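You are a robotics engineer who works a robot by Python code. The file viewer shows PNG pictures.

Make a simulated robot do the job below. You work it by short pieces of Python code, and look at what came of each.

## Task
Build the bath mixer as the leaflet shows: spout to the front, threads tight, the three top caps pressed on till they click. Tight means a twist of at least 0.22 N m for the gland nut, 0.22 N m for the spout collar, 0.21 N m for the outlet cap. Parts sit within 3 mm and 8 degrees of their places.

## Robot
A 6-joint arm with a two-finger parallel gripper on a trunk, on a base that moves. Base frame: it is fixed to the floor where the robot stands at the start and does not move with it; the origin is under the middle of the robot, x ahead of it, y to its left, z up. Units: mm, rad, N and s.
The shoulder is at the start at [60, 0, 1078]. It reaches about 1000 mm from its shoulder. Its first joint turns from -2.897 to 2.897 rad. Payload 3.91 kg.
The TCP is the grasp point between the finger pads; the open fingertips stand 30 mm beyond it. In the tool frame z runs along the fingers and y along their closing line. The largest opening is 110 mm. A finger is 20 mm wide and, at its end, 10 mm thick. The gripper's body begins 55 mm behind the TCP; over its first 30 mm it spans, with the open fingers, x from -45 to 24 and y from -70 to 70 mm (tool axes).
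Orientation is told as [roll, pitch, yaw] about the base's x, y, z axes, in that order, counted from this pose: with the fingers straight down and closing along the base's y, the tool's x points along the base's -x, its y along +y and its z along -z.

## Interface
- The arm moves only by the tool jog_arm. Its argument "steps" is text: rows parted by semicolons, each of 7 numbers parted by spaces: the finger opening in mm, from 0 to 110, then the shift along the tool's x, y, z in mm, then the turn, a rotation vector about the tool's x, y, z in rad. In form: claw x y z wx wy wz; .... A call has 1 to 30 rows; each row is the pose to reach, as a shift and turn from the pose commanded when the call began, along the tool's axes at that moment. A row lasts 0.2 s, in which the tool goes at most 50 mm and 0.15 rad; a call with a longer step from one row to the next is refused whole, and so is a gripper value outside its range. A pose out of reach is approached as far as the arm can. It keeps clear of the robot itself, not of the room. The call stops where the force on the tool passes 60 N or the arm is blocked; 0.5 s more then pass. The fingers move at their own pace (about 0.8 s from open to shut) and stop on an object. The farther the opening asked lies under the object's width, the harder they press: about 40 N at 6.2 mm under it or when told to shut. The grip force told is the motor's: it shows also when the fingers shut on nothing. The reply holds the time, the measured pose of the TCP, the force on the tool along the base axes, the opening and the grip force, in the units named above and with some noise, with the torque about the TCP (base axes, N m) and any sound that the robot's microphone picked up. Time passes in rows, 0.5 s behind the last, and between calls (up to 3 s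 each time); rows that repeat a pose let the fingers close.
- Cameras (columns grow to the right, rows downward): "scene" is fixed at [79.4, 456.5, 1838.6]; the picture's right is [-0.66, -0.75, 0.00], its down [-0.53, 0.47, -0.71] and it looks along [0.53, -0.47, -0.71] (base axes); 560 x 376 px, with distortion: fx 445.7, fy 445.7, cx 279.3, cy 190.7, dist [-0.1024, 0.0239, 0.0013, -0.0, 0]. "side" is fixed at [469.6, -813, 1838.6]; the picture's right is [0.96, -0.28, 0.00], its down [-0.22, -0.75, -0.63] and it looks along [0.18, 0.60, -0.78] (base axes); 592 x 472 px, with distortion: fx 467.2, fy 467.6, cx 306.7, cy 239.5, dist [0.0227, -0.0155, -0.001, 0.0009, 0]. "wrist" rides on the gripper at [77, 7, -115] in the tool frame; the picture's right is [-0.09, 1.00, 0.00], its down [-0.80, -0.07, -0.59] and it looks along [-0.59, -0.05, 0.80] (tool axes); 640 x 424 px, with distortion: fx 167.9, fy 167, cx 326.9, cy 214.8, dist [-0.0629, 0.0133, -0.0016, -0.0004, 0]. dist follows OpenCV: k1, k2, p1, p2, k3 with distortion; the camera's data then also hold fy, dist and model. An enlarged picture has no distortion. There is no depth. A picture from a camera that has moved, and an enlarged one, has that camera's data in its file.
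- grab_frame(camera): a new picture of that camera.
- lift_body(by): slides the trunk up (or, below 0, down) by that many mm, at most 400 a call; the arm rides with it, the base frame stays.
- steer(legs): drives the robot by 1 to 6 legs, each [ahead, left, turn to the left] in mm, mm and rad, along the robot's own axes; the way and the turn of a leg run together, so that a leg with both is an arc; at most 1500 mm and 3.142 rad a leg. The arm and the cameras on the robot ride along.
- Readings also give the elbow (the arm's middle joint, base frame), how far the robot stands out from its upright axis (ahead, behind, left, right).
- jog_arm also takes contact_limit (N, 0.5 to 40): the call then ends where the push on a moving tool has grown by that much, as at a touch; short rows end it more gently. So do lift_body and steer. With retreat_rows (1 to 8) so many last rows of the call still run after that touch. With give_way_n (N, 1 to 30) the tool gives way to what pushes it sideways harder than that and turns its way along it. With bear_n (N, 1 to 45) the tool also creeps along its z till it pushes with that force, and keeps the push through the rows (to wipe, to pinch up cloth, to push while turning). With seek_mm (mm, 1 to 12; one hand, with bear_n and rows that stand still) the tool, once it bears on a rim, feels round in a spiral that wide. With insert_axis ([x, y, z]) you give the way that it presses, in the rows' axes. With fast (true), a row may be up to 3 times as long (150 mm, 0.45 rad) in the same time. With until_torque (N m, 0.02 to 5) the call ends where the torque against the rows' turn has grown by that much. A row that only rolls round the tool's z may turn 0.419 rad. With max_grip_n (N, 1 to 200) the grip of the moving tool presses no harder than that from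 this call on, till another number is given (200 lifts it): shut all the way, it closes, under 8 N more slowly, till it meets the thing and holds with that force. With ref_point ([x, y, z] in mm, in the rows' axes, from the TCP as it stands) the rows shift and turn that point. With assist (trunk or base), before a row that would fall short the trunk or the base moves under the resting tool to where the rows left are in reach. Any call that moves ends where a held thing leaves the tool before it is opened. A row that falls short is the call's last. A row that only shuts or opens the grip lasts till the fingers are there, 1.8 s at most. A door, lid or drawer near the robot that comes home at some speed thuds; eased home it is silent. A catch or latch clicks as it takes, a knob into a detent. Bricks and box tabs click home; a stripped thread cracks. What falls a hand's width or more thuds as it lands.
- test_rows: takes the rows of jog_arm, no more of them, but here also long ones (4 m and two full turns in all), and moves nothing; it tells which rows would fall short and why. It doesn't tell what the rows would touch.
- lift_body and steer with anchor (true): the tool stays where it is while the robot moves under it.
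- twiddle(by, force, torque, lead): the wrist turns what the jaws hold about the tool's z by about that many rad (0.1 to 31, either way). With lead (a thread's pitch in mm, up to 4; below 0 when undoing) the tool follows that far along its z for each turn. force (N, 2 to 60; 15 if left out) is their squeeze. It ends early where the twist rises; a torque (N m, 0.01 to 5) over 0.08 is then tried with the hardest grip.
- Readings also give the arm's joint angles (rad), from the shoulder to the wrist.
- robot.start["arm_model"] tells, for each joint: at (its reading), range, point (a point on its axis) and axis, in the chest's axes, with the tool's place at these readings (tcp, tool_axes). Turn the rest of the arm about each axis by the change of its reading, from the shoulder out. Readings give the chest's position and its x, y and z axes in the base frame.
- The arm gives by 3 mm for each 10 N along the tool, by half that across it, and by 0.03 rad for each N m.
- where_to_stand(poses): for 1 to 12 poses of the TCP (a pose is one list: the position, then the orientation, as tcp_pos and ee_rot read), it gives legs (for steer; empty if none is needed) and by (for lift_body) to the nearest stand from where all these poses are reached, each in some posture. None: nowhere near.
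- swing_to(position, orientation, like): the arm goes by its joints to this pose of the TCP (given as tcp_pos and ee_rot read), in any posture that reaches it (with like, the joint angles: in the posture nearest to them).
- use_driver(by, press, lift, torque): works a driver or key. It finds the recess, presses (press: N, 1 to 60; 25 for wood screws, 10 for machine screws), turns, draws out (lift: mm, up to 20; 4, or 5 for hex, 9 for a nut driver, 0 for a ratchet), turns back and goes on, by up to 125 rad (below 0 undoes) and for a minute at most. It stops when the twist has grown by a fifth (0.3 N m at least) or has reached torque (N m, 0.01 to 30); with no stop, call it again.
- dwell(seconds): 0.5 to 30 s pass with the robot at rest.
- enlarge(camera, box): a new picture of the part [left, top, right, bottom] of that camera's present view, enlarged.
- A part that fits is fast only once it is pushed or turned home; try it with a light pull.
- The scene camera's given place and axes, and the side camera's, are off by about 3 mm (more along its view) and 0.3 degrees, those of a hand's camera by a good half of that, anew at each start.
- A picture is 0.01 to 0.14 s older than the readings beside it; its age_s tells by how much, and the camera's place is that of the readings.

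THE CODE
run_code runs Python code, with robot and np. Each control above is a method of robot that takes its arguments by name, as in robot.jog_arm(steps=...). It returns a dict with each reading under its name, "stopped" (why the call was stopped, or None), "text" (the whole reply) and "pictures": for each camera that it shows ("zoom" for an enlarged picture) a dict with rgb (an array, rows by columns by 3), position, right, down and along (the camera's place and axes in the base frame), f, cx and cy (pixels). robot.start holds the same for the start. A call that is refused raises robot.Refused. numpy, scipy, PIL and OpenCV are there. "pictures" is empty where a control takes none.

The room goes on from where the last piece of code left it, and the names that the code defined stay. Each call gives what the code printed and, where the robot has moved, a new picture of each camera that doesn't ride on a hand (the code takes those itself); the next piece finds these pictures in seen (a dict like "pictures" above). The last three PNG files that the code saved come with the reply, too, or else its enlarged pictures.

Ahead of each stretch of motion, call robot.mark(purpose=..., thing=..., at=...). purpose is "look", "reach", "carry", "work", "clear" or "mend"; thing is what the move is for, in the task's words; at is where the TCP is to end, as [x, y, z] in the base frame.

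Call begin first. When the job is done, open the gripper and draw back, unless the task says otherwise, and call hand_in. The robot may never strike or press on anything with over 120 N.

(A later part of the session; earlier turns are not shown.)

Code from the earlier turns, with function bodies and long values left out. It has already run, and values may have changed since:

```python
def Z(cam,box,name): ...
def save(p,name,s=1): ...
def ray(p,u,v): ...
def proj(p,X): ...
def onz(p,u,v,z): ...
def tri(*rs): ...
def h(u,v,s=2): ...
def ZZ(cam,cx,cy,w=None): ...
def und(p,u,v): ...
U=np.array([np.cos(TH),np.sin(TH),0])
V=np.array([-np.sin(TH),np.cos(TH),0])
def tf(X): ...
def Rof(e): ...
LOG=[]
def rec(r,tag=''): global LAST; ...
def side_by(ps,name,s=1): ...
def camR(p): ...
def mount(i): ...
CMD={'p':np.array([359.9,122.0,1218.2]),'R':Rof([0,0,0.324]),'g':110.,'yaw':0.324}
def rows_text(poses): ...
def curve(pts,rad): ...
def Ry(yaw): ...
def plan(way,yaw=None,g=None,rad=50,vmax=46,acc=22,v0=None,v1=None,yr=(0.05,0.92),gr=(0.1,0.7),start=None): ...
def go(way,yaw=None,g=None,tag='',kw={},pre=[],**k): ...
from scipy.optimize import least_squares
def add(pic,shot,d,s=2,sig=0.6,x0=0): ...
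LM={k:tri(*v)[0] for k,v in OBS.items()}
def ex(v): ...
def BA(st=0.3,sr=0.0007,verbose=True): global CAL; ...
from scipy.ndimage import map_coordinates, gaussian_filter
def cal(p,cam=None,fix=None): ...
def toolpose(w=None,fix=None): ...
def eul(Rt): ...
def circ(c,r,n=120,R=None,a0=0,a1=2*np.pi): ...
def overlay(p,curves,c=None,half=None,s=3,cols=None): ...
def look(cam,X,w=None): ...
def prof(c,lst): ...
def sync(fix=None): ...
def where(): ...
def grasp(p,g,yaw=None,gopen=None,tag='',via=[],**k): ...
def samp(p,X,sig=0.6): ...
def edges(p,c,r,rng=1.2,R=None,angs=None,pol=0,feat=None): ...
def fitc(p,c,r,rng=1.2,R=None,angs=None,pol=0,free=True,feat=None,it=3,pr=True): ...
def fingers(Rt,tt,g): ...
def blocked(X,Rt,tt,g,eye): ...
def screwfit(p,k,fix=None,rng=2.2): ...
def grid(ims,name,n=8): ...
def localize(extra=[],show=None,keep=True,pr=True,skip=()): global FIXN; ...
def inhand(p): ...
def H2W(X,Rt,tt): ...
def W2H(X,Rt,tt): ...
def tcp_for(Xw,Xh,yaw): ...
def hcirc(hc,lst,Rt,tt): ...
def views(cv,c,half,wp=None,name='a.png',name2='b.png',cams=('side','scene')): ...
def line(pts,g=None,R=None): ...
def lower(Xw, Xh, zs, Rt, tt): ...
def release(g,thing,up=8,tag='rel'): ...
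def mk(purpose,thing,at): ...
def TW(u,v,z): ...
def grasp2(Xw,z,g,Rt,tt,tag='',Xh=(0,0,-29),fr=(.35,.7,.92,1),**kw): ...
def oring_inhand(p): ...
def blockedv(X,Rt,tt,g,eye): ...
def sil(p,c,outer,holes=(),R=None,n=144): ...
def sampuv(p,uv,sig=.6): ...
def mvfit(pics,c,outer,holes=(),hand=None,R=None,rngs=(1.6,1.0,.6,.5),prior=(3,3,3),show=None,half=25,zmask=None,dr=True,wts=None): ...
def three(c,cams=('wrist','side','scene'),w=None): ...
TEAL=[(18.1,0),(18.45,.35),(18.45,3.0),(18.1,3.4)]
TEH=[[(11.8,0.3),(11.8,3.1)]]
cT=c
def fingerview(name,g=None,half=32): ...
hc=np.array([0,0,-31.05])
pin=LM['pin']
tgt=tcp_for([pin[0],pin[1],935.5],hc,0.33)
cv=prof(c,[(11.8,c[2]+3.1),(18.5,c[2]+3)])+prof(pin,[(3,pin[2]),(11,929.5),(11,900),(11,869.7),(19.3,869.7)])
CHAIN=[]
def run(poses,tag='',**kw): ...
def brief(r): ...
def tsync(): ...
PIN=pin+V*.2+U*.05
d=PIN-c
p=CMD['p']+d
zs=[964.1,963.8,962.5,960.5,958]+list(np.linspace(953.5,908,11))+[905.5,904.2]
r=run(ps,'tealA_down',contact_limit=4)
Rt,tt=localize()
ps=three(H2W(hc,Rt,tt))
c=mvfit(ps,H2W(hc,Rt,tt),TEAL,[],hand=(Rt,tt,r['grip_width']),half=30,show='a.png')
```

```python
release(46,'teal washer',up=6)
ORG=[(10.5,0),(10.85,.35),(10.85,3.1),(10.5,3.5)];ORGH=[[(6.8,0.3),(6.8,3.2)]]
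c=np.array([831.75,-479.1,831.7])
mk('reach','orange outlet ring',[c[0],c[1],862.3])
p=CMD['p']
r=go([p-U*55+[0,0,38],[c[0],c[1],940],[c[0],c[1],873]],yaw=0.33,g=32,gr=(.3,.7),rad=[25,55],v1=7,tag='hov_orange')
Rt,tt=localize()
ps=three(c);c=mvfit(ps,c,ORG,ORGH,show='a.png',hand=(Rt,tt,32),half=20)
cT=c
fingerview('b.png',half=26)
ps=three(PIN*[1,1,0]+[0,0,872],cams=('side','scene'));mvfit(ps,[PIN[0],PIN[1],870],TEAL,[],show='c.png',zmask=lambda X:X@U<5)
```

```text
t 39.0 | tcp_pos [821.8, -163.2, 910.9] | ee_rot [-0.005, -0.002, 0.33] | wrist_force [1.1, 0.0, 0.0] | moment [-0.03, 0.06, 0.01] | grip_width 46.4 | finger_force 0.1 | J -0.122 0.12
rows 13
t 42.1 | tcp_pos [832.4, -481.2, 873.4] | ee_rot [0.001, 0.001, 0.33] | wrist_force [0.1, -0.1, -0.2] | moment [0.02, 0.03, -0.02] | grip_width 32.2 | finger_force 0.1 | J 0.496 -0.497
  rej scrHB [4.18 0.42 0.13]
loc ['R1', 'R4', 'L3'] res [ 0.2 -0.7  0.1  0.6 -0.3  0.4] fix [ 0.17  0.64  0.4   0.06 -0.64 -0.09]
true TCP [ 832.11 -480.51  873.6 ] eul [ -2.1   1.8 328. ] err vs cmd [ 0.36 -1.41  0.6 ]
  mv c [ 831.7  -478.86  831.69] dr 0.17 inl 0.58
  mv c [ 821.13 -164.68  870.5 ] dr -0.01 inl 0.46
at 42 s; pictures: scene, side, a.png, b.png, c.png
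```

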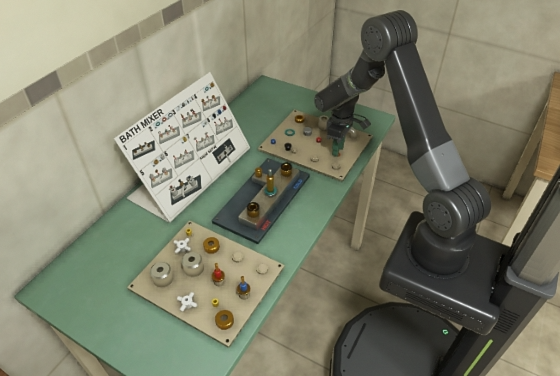

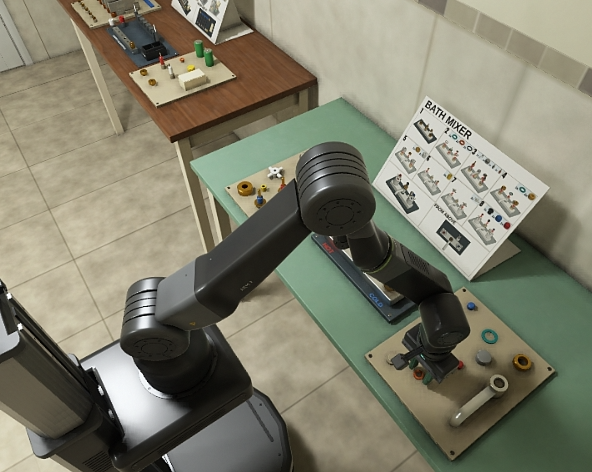

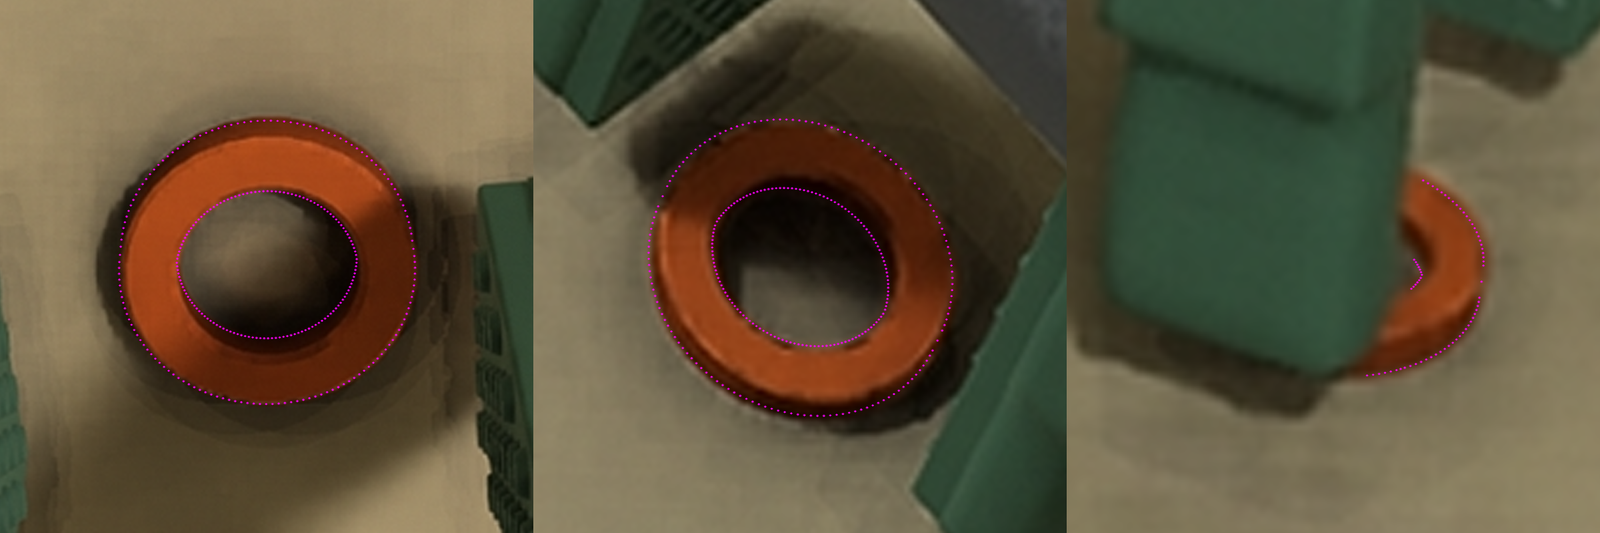

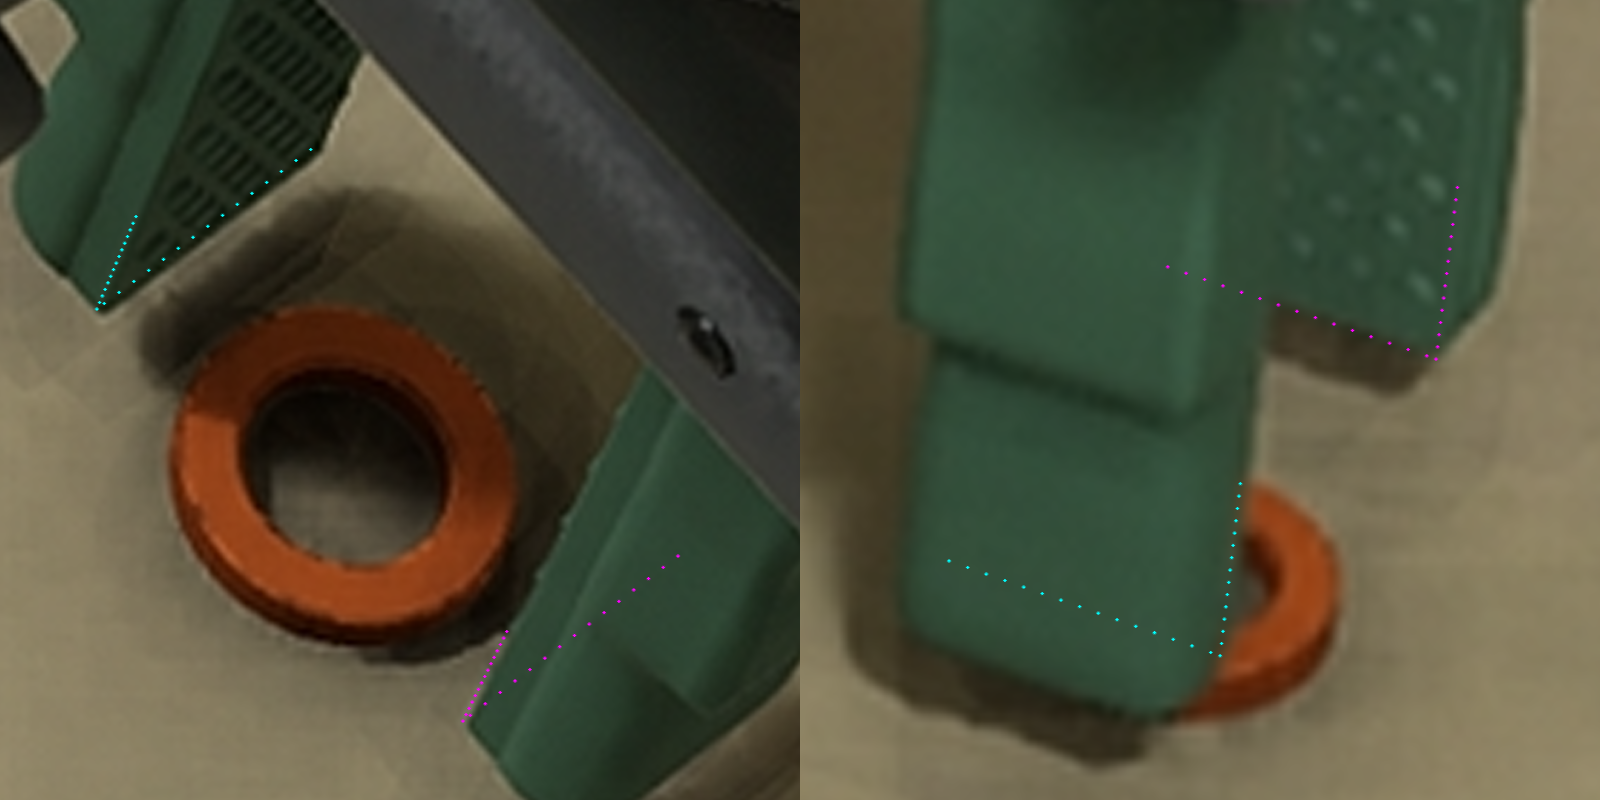

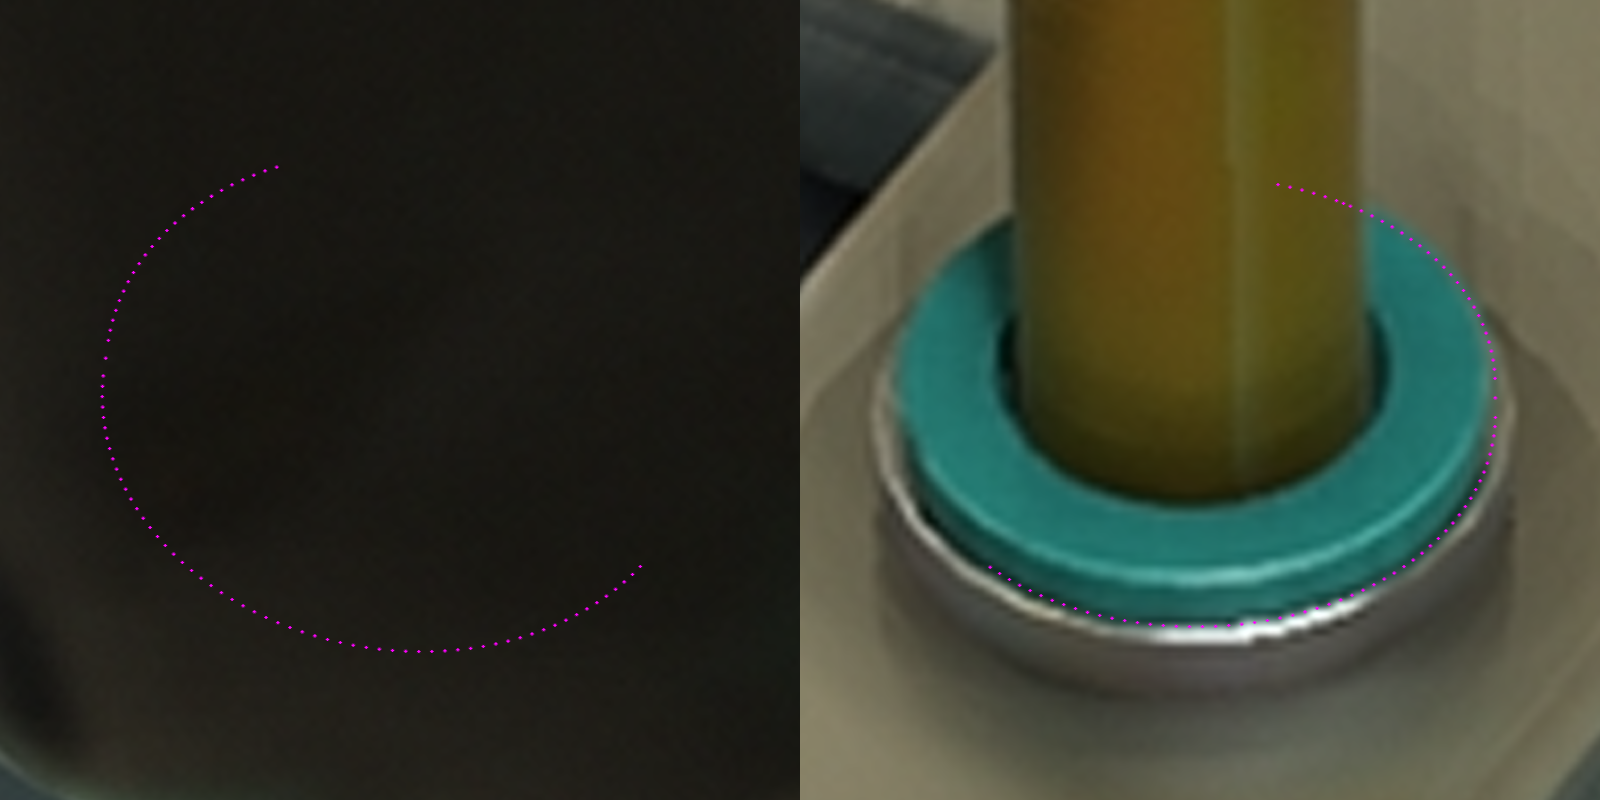

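```python
tsync()
r=grasp2(cT,862.4,18.6,Rt,tt,'grasp_orange')
Rt,tt=localize()
ps=three(cT);c=mvfit(ps,cT,ORG,ORGH,show='c.png',hand=(Rt,tt,r['grip_width']),half=20);hc=W2H(c,Rt,tt);print(hc)
assert 19<r['grip_width']<22.5 and r['finger_force']>5
tsync();out=LM['out']
tgt=tcp_for([out[0],out[1],892],hc,0.33)
mk('carry','orange outlet ring',[tgt[0],tgt[1],914])
p=CMD['p']
r=go([[p[0],p[1],952],[tgt[0],tgt[1],952],tgt],yaw=0.33,rad=[75,22],v0=12,v1=7,tag='orange_out')
Rt,tt=localize()
ps=three(H2W(hc,Rt,tt));c=mvfit(ps,H2W(hc,Rt,tt),ORG,ORGH,hand=(Rt,tt,r['grip_width']),half=30);print(W2H(c,Rt,tt))
cv=prof(c,[(6.8,c[2]+3.2),(10.9,c[2]+3)])+prof(out,[(5,out[2]),(11.2,882.8),(11.2,860.5)])
views(cv,c+[0,0,-5],22,name='a.png',name2='b.png')
```

```text
xy corr [-0.38  1.73]
t 44.0 | tcp_pos [832.8, -478.5, 864.1] | ee_rot [0.002, 0.007, 0.33] | wrist_force [-1.0, -0.4, 0.1] | moment [0.01, -0.01, 0.0] | grip_width 20.6 | finger_force 11.6 | J 0.49 -0.494
  rej scrHB [4.03 0.47 0.13]
loc ['R1', 'R4', 'L3'] res [-0.2 -0.1  0.  -0.   0.   0.1] fix [ 0.01 -0.84 -0.9  -0.44  0.6   0.34]
true TCP [ 832.04 -478.6   862.15] eul [  0.9   3.5 328.5] err vs cmd [ 0.32  0.19 -0.25]
  mv c [ 831.03 -479.02  835.42] dr 0.08 inl 0.40
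[ -1.    -0.09 -26.73]
rows 14
t 47.3 | tcp_pos [909.9, -188.7, 919.3] | ee_rot [0.001, 0.002, 0.33] | wrist_force [-0.5, 1.0, 0.2] | moment [0.03, 0.02, 0.02] | grip_width 20.6 | finger_force 11.3 | J -0.019 0.012
loc ['scrCF', 'scrCB', 'scrHB', 'L3', 'R3'] res [ 0.1 -0.1  0.   0.6 -0.2  0.2  0.2 -0.5 -0.1 -0.4] fix [ 0.15  0.1  -0.66  0.5  -0.42  0.45]
true TCP [ 910.08 -188.64  918.38] eul [  0.5   1.1 328. ] err vs cmd [ 0.    0.61 -0.35]
  mv c [ 909.21 -189.14  891.03] dr 0.39 inl 0.41
[ -0.95  -0.2  -27.35]
at 47 s; pictures: scene, side, c.png, a.png, b.png
```

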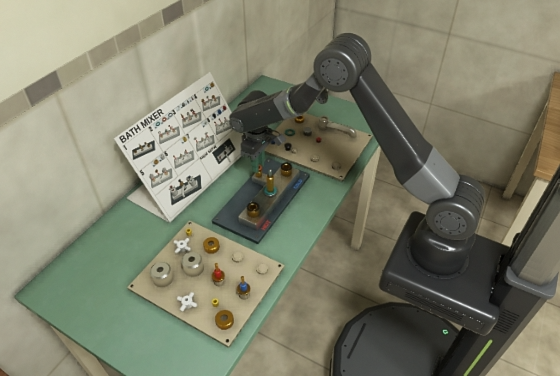

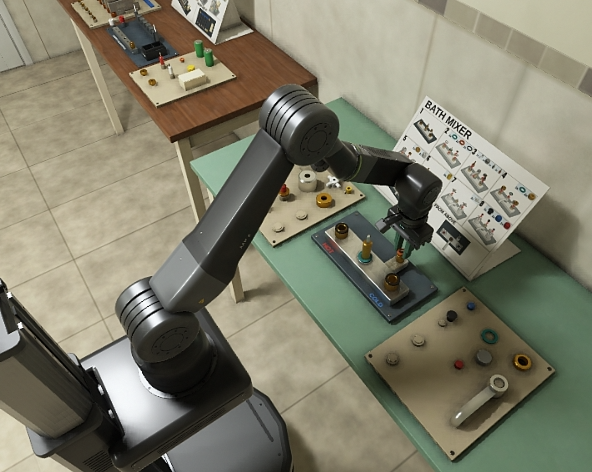

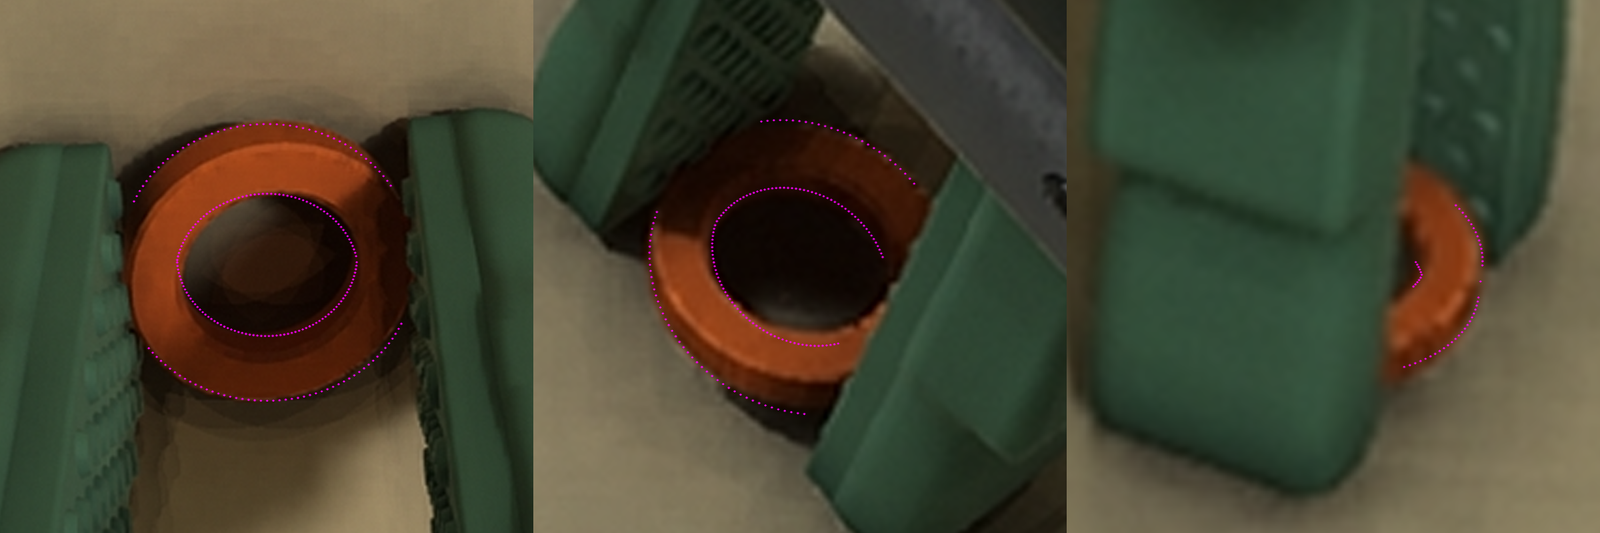

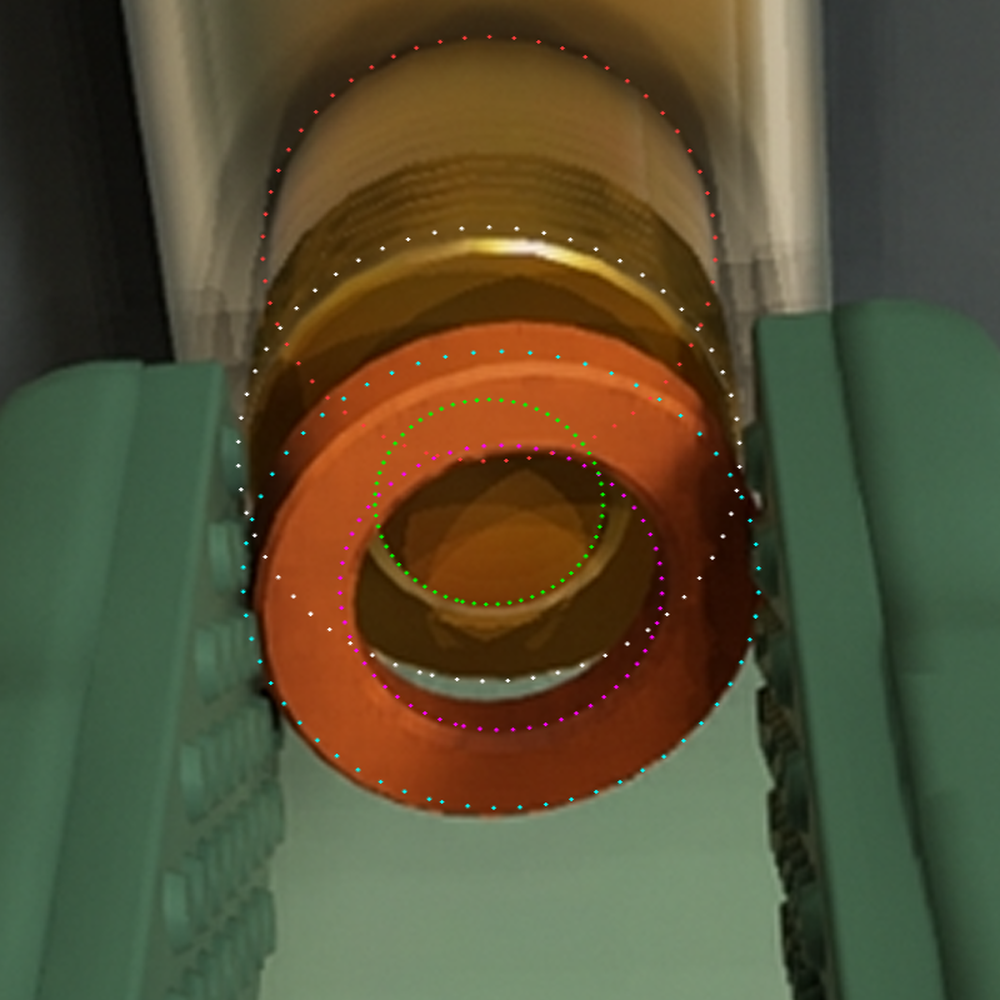

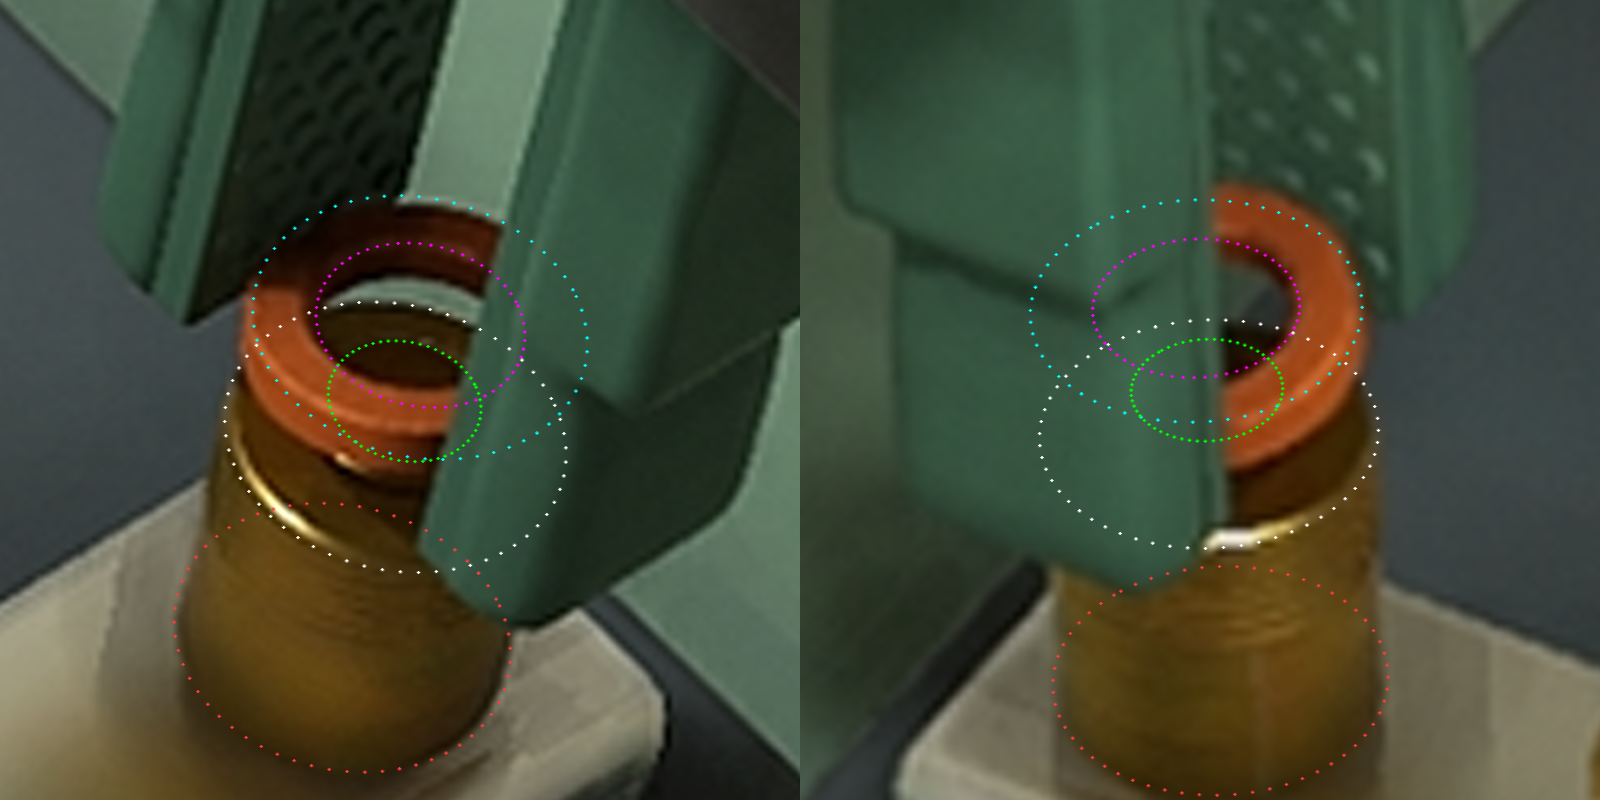

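```python
def mvfit6(pics,c,outer,holes=(),hand=None,tilt=(0,0),rngs=(1.6,1.0,.6,.5),prior=(3,3,3),show=None,half=25,zmask=None,tp=.3,wts=None,pr=True,ret=False):
    c=np.array(c,float);c0=c.copy();tilt=np.array(tilt,float)
    for rng in rngs:
        A=[];b=[];W=[];dbg=[];R=ex([*tilt,0]);sc=0
        for ip,p in enumerate(pics):
            X,N=sil(p,c,outer,holes,R)
            if hand is not None: m=~blockedv(X,*hand,p['position']);X,N=X[m],N[m]
            if zmask is not None: m=zmask(X-c);X,N=X[m],N[m]
            if len(X)<5: dbg.append((X,X));continue
            uv=proj(p,X);k=p['f']/((c-p['position'])@p['along'])
            s=np.linspace(-rng,rng,41)*k
            I=np.log(sampuv(p,uv[:,None]+s[None,:,None]*N[:,None])+12)
            G=np.linalg.norm(np.gradient(gaussian_filter(I,(0,1,0)),axis=1),axis=2)/(s[1]-s[0])
            i=G[:,1:-1].argmax(1)+1;g=G[np.arange(len(i)),i];ok=(i>1)&(i<39)
            J=np.stack([((proj(p,X+e*.1)-uv)*N).sum(1)/.1 for e in np.eye(3)],1)/k
            J=np.c_[J,(J*np.cross([1,0,0],X-c)).sum(1),(J*np.cross([0,1,0],X-c)).sum(1)]
            w=np.sqrt(np.clip(g/.1,0,1))*ok*(wts[ip] if wts else 1)*np.sqrt(100/max(len(X),100))
            A.append(J);b.append(s[i]/k);W.append(w);dbg.append((X,s[i]/k));sc+=np.clip(G[:,20],0,.2).mean()
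        A=np.concatenate(A);b=np.concatenate(b);W=np.concatenate(W)
        so=least_squares(lambda x:np.r_[W*(A@x-b)/.15,(c+x[:3]-c0)/prior*3,(tilt+x[3:])/tp],np.zeros(5),loss='cauchy',x_scale=[1,1,1,.1,.1])
        c=c+so.x[:3];tilt=tilt+so.x[3:]
    t3=np.array([*tilt,0])
    if pr: print('  mv6 c',c.round(2),'tilt about U,V deg',np.degrees([t3@U,t3@V]).round(1),'inl %.2f score %.3f'%((abs(A@so.x-b)<.2)[W>.02].mean(),sc))
    if show: side_by([overlay(p,[np.repeat(d[0],2,0)] if len(d[0]) else [],c+[0,0,np.mean([z for r,z in outer]) if outer else 0],half,cols=[(255,0,255)]) for p,d in zip(pics,dbg)],show,2/len(pics) if len(pics)>2 else 1)
    return c,tilt
for a in(-.2,-.3,-.4):
    c6,t6=mvfit6(ps,c,ORG,ORGH,hand=(Rt,tt,20.6),tilt=(U*a)[:2],show='a.png',half=17)
print(W2H(c6,Rt,tt))
```

```text
mv6 c [ 908.89 -189.2   891.79] tilt about U,V deg [-10.6   0. ] inl 0.55 score 0.569
  mv6 c [ 908.9  -189.2   891.78] tilt about U,V deg [-10.5   0.1] inl 0.56 score 0.570
  mv6 c [ 908.89 -189.2   891.78] tilt about U,V deg [-10.5   0. ] inl 0.56 score 0.569
[ -1.27  -0.16 -26.6 ]
at 47 s; pictures: a.png
```

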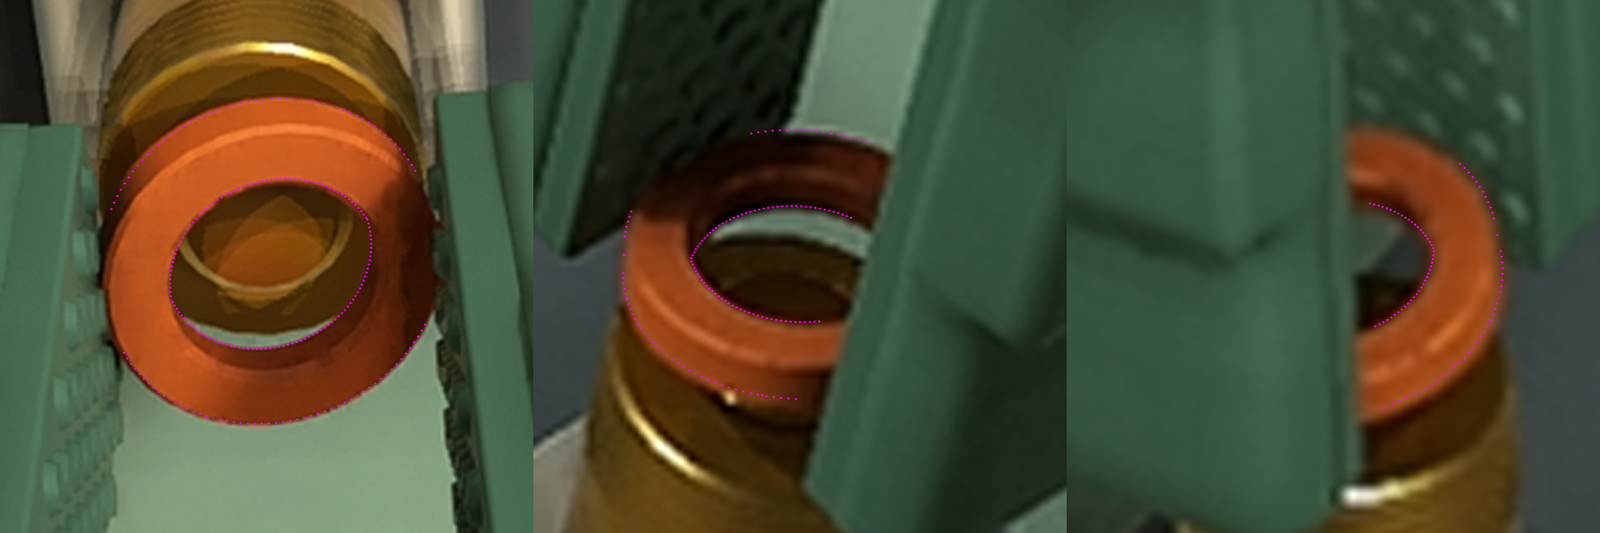

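```python
tsync();hc=W2H(c6,Rt,tt)
OUT=out+V*.2
r=run(lower(OUT,hc,[917.3,915.8,914.5,913.7],Rt,tt),'orange_set',contact_limit=3)
Rt,tt=localize()
ps=three(H2W(hc,Rt,tt));c6,t6=mvfit6(ps,H2W(hc,Rt,tt),ORG,ORGH,hand=(Rt,tt,20.6),tilt=t6,half=17)
print('off u,v',(c6-out)@U,(c6-out)@V)
cv=prof(out,[(5,out[2]),(11.2,882.8),(11.2,860.5)])
views(cv,c6+[0,0,-3],20,name='a.png',name2='b.png')
```

```text
xy corr [ 0.2  -0.28]
t 48.4 | tcp_pos [909.4, -189.0, 913.7] | ee_rot [0.001, 0.001, 0.33] | wrist_force [-0.4, -0.8, 2.5] | moment [-0.07, -0.05, 0.01] | grip_width 20.6 | finger_force 11.5 | J -0.017 0.012
loc ['scrCF', 'scrCB', 'scrHB', 'L3', 'R3'] res [-0.2 -0.4  0.1  0.6  0.1  0.3 -0.2 -0.1  0.2 -0.2] fix [-0.43 -0.56  1.72  2.95 -0.43  1.44]
true TCP [ 909.49 -189.3   913.75] eul [  0.5   1.1 328.1] err vs cmd [-0.79 -0.37  0.05]
  mv6 c [ 908.16 -190.01  887.38] tilt about U,V deg [-12.1   1.2] inl 0.56 score 0.568
off u,v -1.050731756312271 0.003908527991286637
at 48 s; pictures: scene, side, a.png, b.png
```

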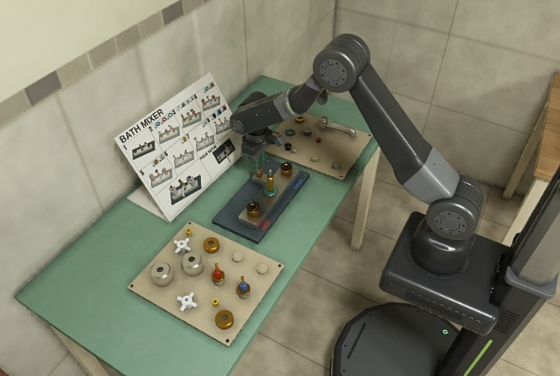

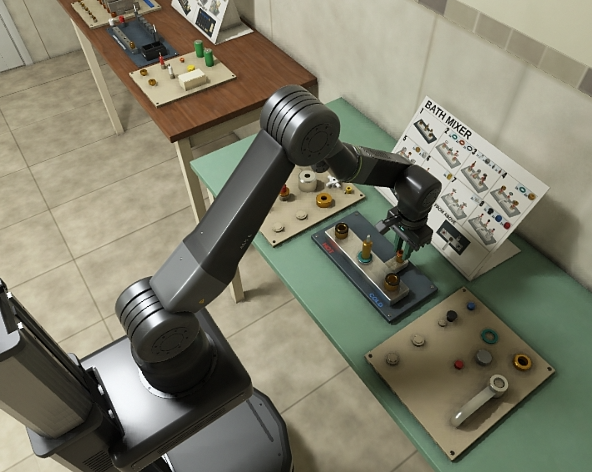

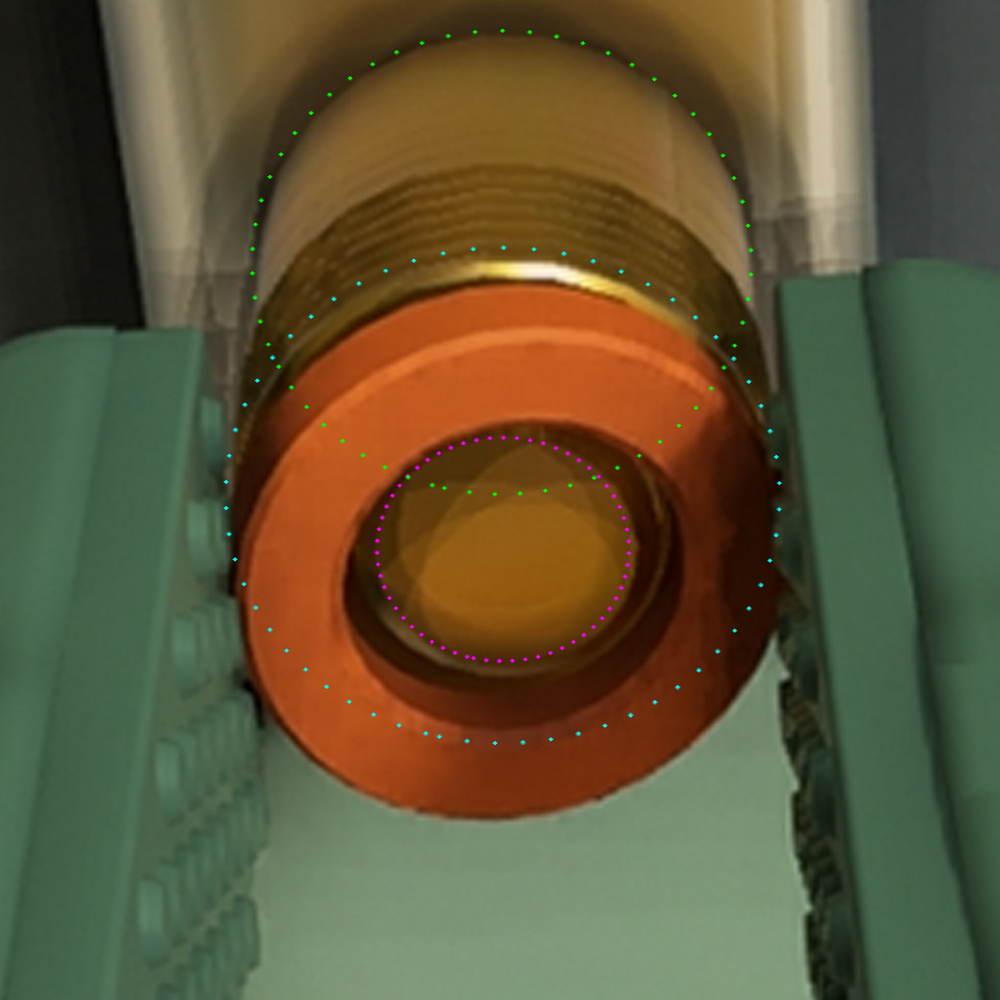

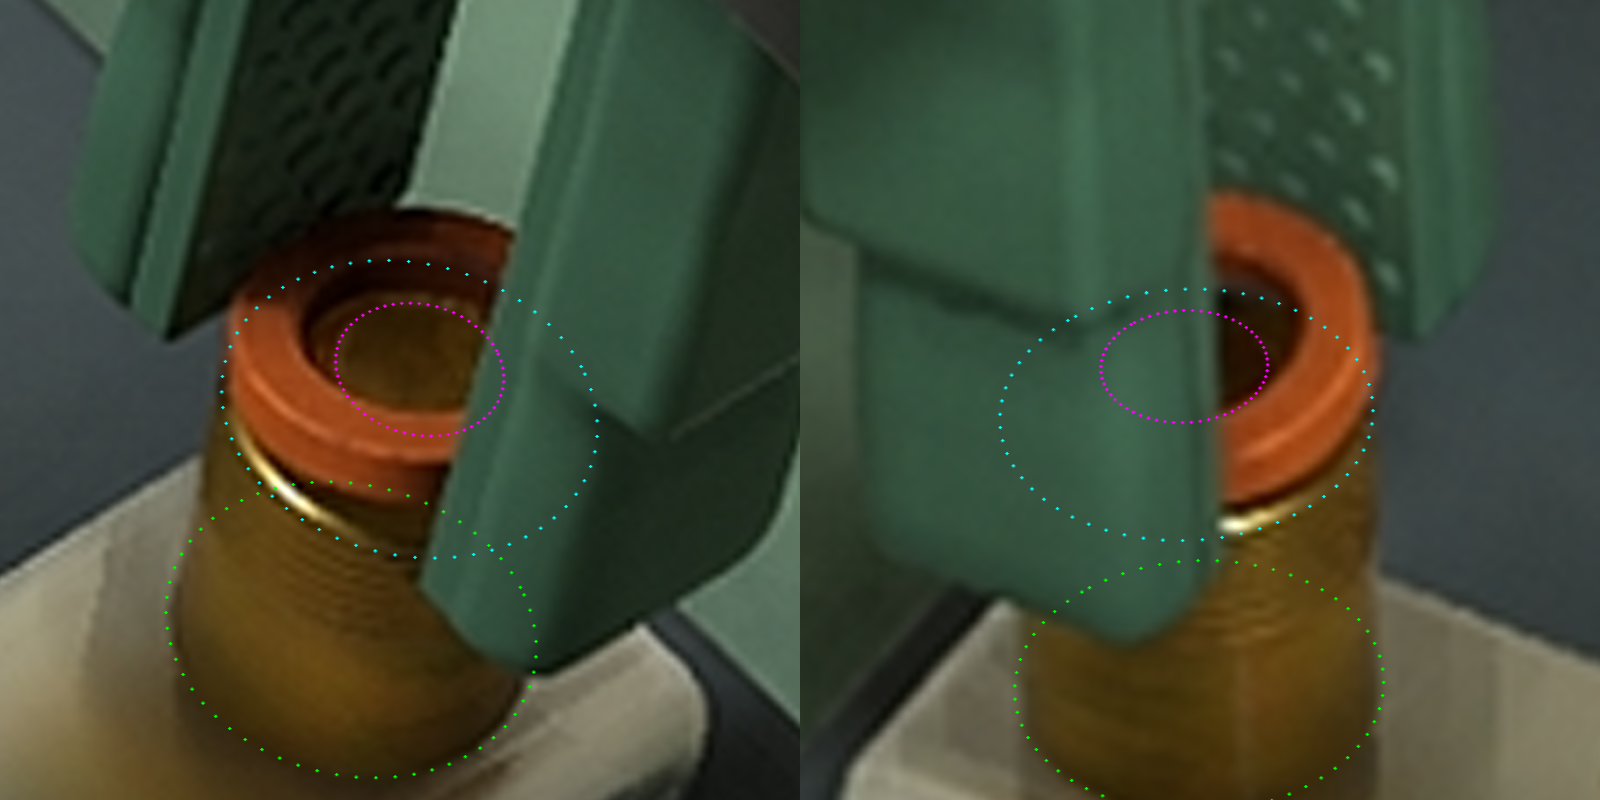

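```python
p=CMD['p']+[0,0,.6]+U*.25
r=run(line([p,p]),'orange_nudge')
Rt,tt=localize()
hc=np.array([-1.35,-.17,-26.5])
c=H2W(hc,Rt,tt);off=np.array([(c-OUT)@U,(c-OUT)@V]);print(off)
if np.linalg.norm(off)<.7:
    release(30,'orange outlet ring',up=7)
    Rt,tt=localize()
    ps=three(out);c6,t6=mvfit6(ps,[out[0],out[1],883.5],ORG,[],hand=(Rt,tt,30),show='a.png',half=20)
```

```text
t 48.9 | tcp_pos [909.3, -188.9, 913.7] | ee_rot [-0.001, 0.001, 0.33] | wrist_force [0.0, -0.6, 0.5] | moment [-0.02, 0.02, 0.01] | grip_width 20.6 | finger_force 11.7 | J -0.017 0.012
loc ['scrCF', 'scrCB', 'scrHB', 'L3', 'R3'] res [-0.2 -0.3  0.1  0.8  0.1  0.2 -0.1 -0.3  0.1 -0.3] fix [-0.57 -0.44  1.62  2.79 -0.56  1.43]
true TCP [ 909.31 -189.23  913.69] eul [ -0.2   0.7 328.2] err vs cmd [-1.2  -0.39 -0.61]
[-1.09 -0.01]
at 49 s; pictures: scene, side, 401_zoom.png, 402_zoom.png, 403_zoom.png
```

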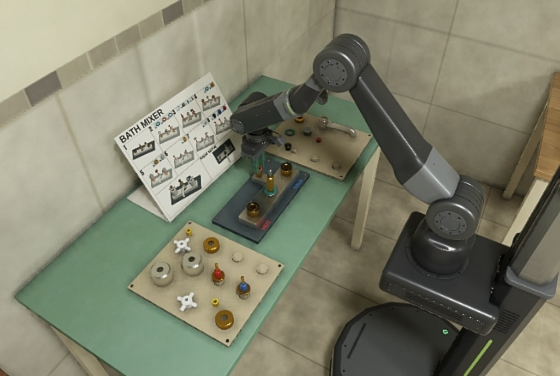

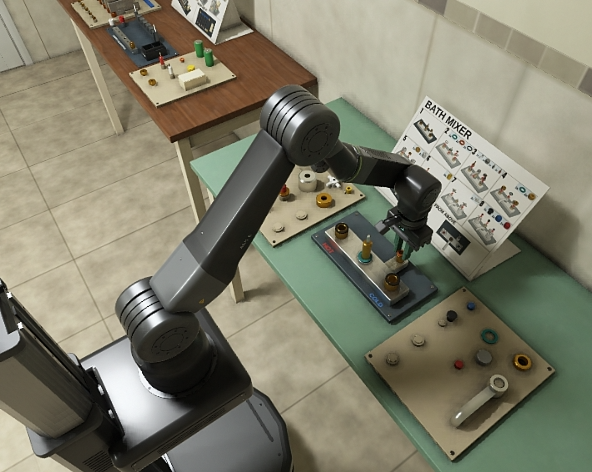

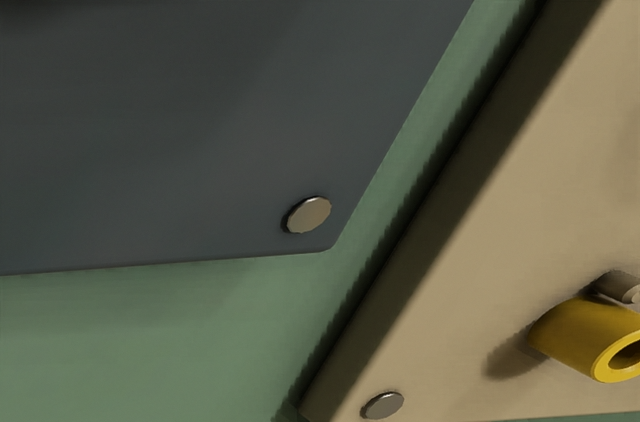

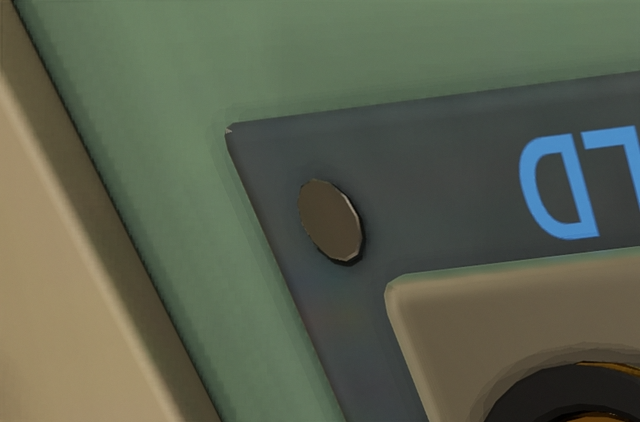

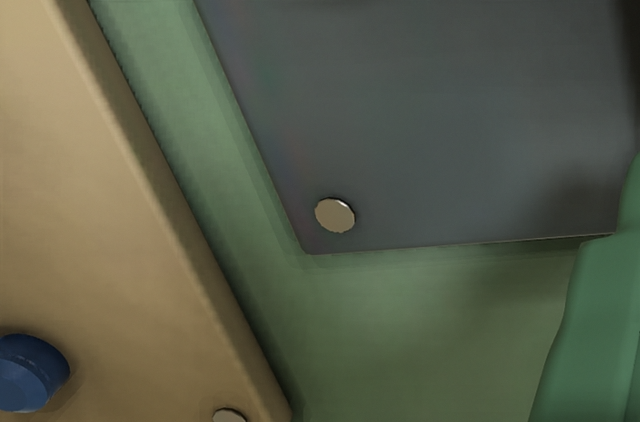

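```python
p=CMD['p']+[0,0,.25]+U*.9
r=run(line([p,p]),'orange_nudge2')
Rt,tt=localize()
c=H2W(hc,Rt,tt);off=np.array([(c-OUT)@U,(c-OUT)@V]);print(off)
if np.linalg.norm(off)<.75:
    release(30,'orange outlet ring',up=7)
    Rt,tt=localize()
    ps=three(out);c6,t6=mvfit6(ps,[out[0],out[1],883.5],ORG,[],hand=(Rt,tt,30),show='a.png',half=20)
else: save(look('wrist',c),'a.png')
```

```text
t 49.5 | tcp_pos [911.2, -188.6, 913.7] | ee_rot [0.001, 0.002, 0.33] | wrist_force [-0.4, -0.1, -0.4] | moment [-0.01, -0.03, -0.02] | grip_width 20.6 | finger_force 11.8 | J -0.017 0.012
loc ['scrCF', 'scrCB', 'scrHB', 'L3', 'R3'] res [ 0.1 -0.4 -0.2  0.8 -0.1  0.2 -0.2 -0.3  0.3 -0. ] fix [ 0.77  0.07 -0.1   0.28 -0.24 -0.38]
true TCP [ 910.48 -188.78  913.92] eul [  0.4   1.2 328.2] err vs cmd [-0.88 -0.23 -0.63]
[0.16 0.06]
t 50.8 | tcp_pos [910.6, -188.0, 921.6] | ee_rot [0.001, 0.002, 0.33] | wrist_force [0.2, -0.5, 0.3] | moment [0.03, 0.04, -0.01] | grip_width 29.6 | finger_force 0.1 | J -0.017 0.012
  rej L3 [4.99 0.72 2.67]
loc ['scrCF', 'scrCB', 'scrHB', 'R3'] res [-0.1 -0.4  0.   0.3 -0.3  0.1  0.4  0.1] fix [ 0.01 -0.08 -0.72  2.13  2.08  0.13]
true TCP [ 910.74 -188.84  921.36] eul [  0.6   1.9 328.1] err vs cmd [-0.62 -0.28 -0.19]
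  mv6 c [ 909.08 -189.63  883.84] tilt about U,V deg [-4.5 -7.9] inl 0.68 score 0.576
at 51 s; pictures: scene, side, a.png
```

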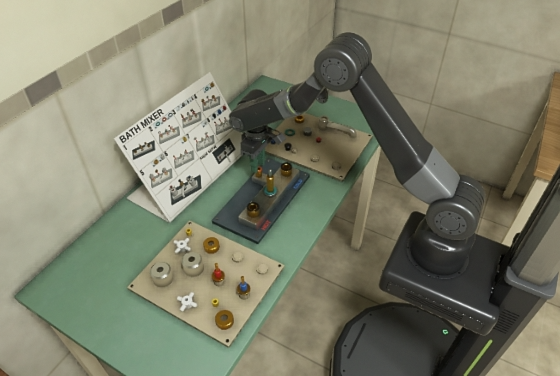

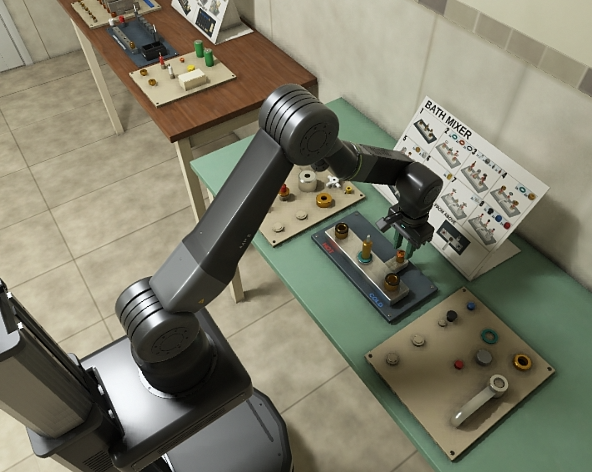

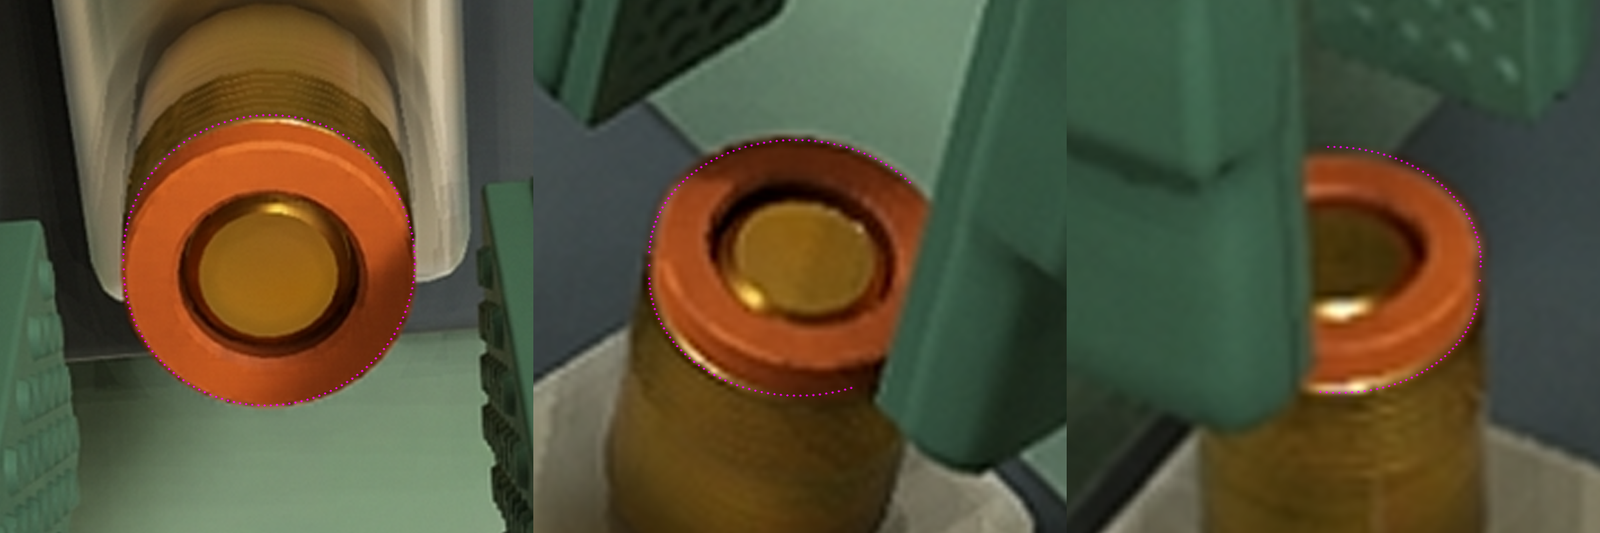

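```python
cv=prof(out,[(10.5,886.9),(10.85,883.8),(7.1,886.9)])
side_by([overlay(p,cv,out,16) for p in ps[:2]],'a.png')
oc=LM['ocap'];print(oc,LM['spout'],LM['collar'])
OCAP=[(15.8,0),(15.8,15.8),(14.5,17.4)]
ps=three(oc-[0,0,8]);c=mvfit(ps,[oc[0],oc[1],831.7],OCAP,[],show='b.png',half=26,hand=(Rt,tt,30))
sp=LM['spout'];
HUB=[(18,0),(18,40.5),(17.5,41)]
ps=three(sp-[0,0,20]);c=mvfit(ps,[sp[0],sp[1],831.7],HUB,[],show='c.png',half=40,hand=(Rt,tt,30))
```

```text
[ 986.52 -485.07  849.24] [ 973.68 -556.18  872.77] [1065.17 -518.2   846.6 ]
  mv c [ 987.5  -486.03  831.88] dr 0.19 inl 0.60
  mv c [ 974.41 -555.99  832.11] dr 0.39 inl 0.38
at 51 s; pictures: a.png, b.png, c.png
```

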